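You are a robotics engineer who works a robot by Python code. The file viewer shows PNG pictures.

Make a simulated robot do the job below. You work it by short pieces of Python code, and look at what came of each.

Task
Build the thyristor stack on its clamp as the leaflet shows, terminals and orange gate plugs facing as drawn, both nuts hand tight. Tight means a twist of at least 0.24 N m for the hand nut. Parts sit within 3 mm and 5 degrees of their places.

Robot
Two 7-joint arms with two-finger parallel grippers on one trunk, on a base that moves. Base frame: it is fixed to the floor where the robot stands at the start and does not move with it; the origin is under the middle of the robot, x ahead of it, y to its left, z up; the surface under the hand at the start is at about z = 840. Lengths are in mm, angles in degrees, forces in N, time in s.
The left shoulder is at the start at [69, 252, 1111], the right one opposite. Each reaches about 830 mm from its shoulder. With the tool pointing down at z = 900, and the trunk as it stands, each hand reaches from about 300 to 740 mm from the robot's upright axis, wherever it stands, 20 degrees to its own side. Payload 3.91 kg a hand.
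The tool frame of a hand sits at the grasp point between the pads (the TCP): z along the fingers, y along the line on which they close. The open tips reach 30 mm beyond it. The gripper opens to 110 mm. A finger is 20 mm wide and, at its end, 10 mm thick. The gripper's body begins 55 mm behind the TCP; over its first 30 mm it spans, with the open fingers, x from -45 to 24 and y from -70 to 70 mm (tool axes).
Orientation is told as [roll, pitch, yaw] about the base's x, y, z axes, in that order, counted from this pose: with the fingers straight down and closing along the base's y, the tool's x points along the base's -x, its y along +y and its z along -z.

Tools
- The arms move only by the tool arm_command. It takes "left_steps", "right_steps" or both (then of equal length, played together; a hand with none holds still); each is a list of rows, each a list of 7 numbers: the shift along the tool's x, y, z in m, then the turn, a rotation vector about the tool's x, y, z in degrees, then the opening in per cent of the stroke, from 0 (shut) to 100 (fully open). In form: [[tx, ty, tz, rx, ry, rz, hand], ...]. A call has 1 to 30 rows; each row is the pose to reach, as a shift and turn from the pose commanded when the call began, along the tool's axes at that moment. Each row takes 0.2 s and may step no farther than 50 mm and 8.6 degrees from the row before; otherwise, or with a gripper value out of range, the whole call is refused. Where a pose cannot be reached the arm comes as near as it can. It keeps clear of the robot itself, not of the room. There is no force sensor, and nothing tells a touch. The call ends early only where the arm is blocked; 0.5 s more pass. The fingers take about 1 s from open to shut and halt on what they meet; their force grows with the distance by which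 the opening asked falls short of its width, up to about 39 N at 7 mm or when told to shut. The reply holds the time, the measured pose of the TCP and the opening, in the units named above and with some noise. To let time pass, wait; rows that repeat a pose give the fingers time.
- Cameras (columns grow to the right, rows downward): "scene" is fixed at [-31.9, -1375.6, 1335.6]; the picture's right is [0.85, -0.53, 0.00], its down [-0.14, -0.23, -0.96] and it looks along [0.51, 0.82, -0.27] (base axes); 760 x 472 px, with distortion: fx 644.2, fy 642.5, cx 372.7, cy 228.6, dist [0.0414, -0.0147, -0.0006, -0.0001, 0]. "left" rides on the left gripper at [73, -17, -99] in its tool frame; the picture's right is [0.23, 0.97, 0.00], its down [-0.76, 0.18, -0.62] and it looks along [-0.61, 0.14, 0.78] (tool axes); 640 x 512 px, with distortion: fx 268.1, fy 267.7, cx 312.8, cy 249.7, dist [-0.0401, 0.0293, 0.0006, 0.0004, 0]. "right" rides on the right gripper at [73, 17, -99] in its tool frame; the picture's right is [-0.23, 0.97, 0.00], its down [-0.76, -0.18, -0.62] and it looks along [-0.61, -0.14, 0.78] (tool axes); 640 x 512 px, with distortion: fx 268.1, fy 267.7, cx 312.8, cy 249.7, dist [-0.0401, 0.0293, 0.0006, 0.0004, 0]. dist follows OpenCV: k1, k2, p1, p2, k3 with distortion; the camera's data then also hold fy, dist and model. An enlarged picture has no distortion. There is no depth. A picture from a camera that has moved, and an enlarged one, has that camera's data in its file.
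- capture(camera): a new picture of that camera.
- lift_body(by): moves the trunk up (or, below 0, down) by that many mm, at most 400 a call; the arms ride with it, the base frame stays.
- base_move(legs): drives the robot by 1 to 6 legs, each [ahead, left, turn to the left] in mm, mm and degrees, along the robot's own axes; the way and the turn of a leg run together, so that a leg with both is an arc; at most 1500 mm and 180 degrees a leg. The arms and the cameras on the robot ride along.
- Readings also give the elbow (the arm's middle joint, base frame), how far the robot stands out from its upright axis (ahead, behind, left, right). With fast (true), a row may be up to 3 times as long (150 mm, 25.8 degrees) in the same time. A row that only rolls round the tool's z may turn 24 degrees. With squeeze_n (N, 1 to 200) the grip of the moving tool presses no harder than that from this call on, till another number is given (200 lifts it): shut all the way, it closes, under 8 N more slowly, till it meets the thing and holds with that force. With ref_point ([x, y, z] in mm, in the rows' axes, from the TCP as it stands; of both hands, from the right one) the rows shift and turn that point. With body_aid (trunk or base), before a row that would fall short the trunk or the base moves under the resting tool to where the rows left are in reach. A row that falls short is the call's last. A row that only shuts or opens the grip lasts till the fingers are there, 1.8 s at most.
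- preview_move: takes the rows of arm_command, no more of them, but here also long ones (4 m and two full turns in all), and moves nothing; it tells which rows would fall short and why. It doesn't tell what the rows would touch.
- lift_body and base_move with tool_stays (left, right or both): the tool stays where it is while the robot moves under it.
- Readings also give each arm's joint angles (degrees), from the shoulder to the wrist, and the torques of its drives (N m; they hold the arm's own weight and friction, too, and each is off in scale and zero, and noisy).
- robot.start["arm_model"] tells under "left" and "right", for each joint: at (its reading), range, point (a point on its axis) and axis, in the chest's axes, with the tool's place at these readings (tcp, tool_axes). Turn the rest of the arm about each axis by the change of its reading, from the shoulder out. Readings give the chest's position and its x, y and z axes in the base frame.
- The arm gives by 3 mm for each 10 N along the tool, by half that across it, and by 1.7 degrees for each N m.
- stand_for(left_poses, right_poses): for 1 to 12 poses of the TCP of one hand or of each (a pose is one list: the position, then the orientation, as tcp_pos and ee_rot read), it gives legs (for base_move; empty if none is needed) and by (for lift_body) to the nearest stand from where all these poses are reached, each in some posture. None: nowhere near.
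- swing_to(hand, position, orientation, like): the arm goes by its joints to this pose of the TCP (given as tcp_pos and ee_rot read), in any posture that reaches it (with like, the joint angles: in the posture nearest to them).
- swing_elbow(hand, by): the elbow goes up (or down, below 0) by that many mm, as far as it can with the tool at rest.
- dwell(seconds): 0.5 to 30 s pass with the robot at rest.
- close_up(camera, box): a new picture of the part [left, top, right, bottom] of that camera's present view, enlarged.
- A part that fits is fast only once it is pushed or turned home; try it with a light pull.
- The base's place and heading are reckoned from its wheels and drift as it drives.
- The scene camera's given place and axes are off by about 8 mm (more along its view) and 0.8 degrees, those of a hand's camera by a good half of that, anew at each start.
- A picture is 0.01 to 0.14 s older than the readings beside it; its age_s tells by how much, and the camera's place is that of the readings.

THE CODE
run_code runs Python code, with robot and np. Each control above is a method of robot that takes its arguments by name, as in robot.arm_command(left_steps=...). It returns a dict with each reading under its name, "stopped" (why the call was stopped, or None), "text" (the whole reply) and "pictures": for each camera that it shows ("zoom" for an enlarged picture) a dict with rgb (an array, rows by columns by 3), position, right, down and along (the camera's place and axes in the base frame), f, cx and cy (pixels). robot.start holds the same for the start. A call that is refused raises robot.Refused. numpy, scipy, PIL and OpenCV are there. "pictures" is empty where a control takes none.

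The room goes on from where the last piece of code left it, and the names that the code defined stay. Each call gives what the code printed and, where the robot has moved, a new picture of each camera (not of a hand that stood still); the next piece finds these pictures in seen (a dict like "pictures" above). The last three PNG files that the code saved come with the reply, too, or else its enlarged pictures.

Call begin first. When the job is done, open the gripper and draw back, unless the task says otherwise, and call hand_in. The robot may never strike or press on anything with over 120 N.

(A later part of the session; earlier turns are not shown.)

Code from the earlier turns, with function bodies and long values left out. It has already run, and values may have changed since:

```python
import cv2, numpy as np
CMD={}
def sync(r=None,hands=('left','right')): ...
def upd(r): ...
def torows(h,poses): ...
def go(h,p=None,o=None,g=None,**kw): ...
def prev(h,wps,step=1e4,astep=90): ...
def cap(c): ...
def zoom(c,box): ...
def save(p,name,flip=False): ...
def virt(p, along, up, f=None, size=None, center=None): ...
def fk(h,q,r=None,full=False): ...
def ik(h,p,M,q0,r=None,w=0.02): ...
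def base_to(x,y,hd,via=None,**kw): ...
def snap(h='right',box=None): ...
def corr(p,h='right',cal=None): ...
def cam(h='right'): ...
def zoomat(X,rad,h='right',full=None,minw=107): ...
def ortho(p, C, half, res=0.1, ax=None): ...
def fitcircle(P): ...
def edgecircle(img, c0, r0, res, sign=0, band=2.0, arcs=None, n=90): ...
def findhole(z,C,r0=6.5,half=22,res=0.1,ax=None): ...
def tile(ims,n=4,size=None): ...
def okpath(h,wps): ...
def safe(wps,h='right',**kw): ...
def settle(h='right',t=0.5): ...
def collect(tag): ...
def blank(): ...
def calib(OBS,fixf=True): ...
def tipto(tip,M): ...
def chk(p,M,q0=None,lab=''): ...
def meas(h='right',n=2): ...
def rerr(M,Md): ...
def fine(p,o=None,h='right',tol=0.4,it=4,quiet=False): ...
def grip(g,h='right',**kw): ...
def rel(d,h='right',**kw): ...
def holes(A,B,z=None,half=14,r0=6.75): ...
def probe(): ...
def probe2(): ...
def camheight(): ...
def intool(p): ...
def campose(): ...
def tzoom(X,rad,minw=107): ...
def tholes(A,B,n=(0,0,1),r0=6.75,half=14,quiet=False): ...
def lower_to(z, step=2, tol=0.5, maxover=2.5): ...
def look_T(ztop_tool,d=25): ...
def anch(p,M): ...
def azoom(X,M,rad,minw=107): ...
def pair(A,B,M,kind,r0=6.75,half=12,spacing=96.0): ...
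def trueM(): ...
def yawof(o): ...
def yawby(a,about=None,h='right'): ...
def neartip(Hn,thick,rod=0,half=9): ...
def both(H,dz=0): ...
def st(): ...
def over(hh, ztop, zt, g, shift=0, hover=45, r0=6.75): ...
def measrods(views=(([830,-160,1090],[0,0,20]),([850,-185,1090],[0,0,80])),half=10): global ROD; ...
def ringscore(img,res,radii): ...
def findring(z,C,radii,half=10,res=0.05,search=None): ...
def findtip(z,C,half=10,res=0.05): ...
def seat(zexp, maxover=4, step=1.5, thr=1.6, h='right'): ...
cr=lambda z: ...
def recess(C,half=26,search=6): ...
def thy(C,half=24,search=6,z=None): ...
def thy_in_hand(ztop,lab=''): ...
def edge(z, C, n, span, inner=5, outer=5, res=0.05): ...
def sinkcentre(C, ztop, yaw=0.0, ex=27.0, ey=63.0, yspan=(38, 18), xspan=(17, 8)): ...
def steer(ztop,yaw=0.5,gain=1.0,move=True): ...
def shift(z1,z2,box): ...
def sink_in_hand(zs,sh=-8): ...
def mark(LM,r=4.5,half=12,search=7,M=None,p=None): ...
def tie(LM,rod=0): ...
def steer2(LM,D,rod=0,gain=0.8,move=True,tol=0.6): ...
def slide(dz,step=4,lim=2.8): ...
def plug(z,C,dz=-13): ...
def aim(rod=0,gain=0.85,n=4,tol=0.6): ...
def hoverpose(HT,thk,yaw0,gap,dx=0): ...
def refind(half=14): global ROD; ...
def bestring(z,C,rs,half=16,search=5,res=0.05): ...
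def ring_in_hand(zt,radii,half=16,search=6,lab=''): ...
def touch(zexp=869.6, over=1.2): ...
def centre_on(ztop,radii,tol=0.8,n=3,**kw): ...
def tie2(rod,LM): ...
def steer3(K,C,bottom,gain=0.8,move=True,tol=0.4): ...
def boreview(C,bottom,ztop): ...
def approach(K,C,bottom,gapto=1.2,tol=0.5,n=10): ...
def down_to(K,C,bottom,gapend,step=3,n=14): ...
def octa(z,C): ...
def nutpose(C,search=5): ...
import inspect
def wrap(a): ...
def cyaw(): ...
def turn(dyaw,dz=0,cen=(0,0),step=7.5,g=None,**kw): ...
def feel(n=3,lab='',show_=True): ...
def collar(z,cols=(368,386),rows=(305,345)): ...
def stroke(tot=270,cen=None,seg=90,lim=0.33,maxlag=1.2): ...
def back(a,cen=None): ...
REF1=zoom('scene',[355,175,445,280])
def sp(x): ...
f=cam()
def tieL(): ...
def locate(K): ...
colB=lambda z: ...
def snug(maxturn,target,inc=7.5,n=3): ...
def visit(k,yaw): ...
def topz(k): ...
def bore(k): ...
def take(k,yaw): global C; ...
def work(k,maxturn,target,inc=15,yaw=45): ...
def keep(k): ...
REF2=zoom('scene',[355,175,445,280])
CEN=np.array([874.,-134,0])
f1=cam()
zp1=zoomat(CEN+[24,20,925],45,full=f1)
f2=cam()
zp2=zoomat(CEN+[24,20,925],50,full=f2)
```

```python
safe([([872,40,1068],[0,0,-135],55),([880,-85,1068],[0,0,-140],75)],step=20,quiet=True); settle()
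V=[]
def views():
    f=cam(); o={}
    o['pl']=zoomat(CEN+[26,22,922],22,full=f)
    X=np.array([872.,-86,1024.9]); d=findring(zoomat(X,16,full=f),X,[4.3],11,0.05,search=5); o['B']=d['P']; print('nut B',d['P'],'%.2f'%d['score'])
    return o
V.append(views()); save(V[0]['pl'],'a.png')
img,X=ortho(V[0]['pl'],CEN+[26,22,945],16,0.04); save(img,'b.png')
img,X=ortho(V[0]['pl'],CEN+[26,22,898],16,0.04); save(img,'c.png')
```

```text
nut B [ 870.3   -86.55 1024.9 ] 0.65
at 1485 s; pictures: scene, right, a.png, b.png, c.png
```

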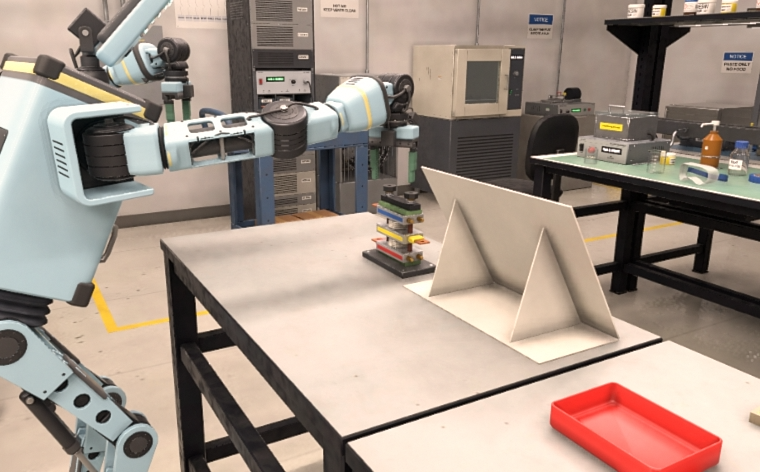

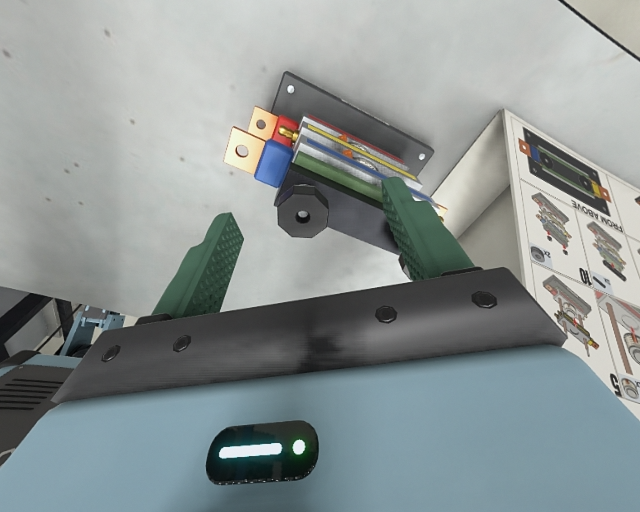

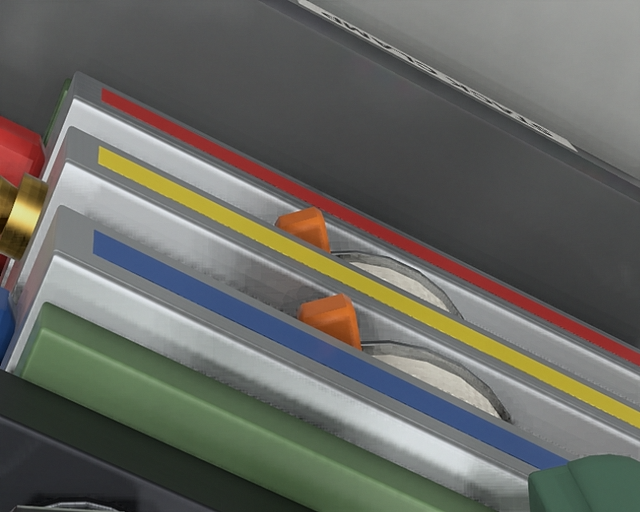

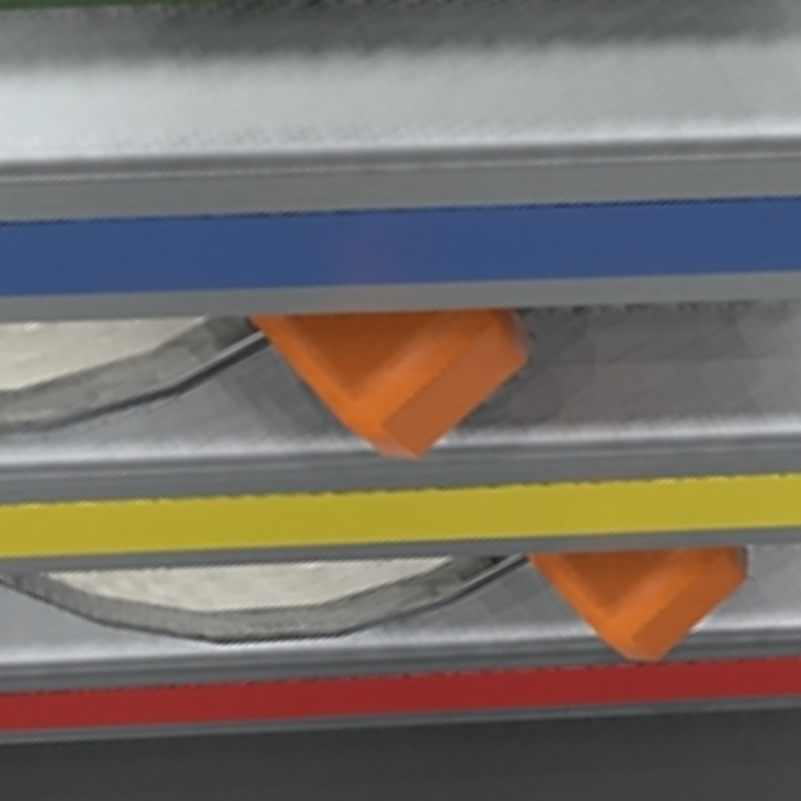

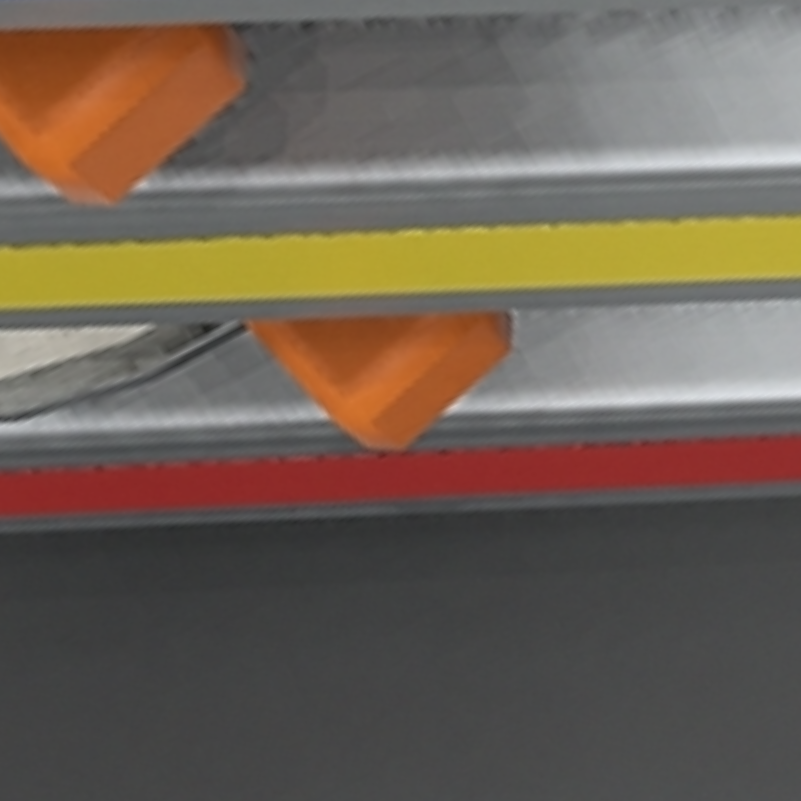

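```python
safe([([872,-134,1095],[0,0,-70],100),([868,-134,1095],[0,0,0],100)],step=20,quiet=True); settle()
for k,X in (('B',[872.,-86,1024.9]),('A',[876.,-182,1024.9])):
    X=np.array(X); zz=zoomat(X,26); d=findring(zz,X,[4.3],12,0.05,search=5); a,q=octa(zz,d['P']); print(k,d['P'],'flats %.1f (%.2f)'%(a%45,q))
save(zoomat(CEN+[0,0,990],95),'a.png')
safe([([700,-110,1100],[0,0,0],100)],step=25)
r=upd(robot.base_move(legs=[[-100,0,0]])); sync(); print(r['robot x, y, heading'],r['stopped'])
settle(t=3)
save(zoom('scene',[355,175,445,280]),'b.png')
```

```text
B [ 872.75  -86.65 1024.9 ] flats 23.2 (0.88)
A [ 876.95 -182.75 1024.9 ] flats 21.0 (0.77)
right pos [701.0, -111.1, 1099.3] rot [0.0, -0.4, -0.1] w 109.7 q [124.6, 60.0, -79.3, 98.9, 97.6, -107.6, 52.1] stop None t 1491.4
   err [ 1.  -1.1 -0.7] [-0.  -0.4 -0.1]
[49.2, 124.1, 11.5] None
at 1496 s; pictures: scene, right, left, a.png, b.png
```

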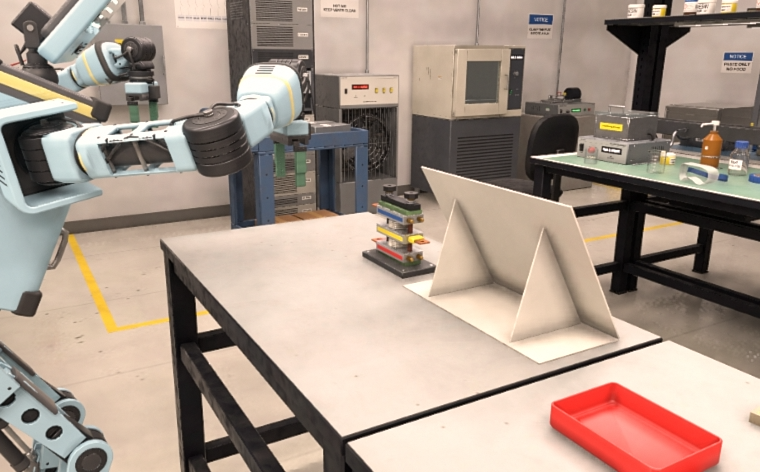

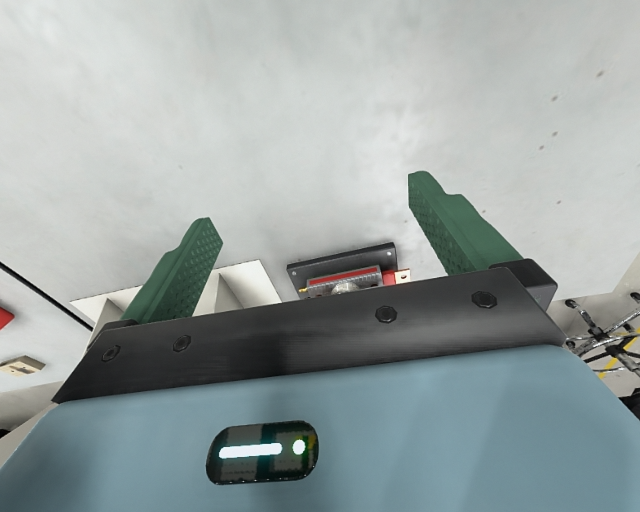

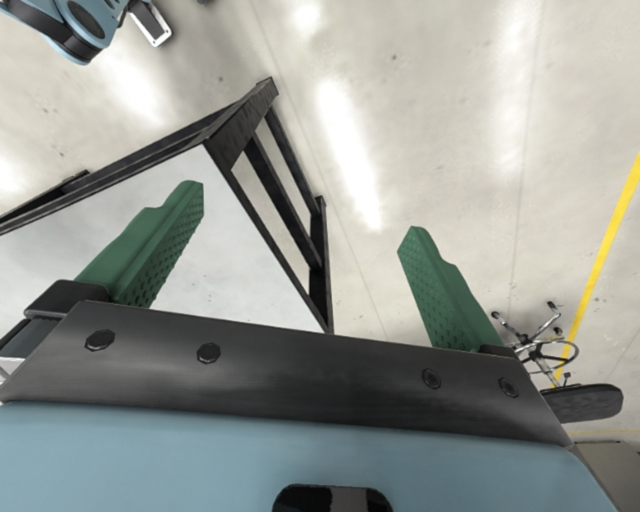

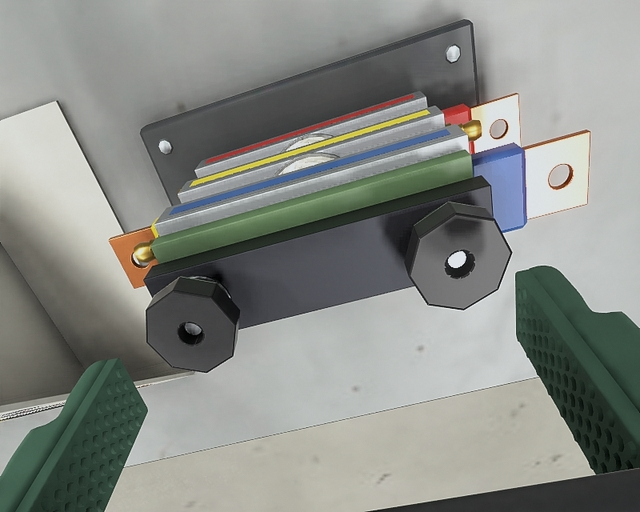

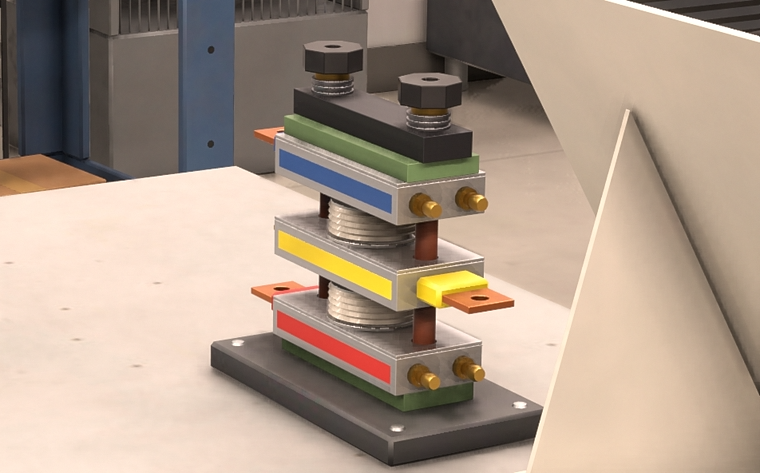

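Request:
hand_in()

```text
Handed in.
```

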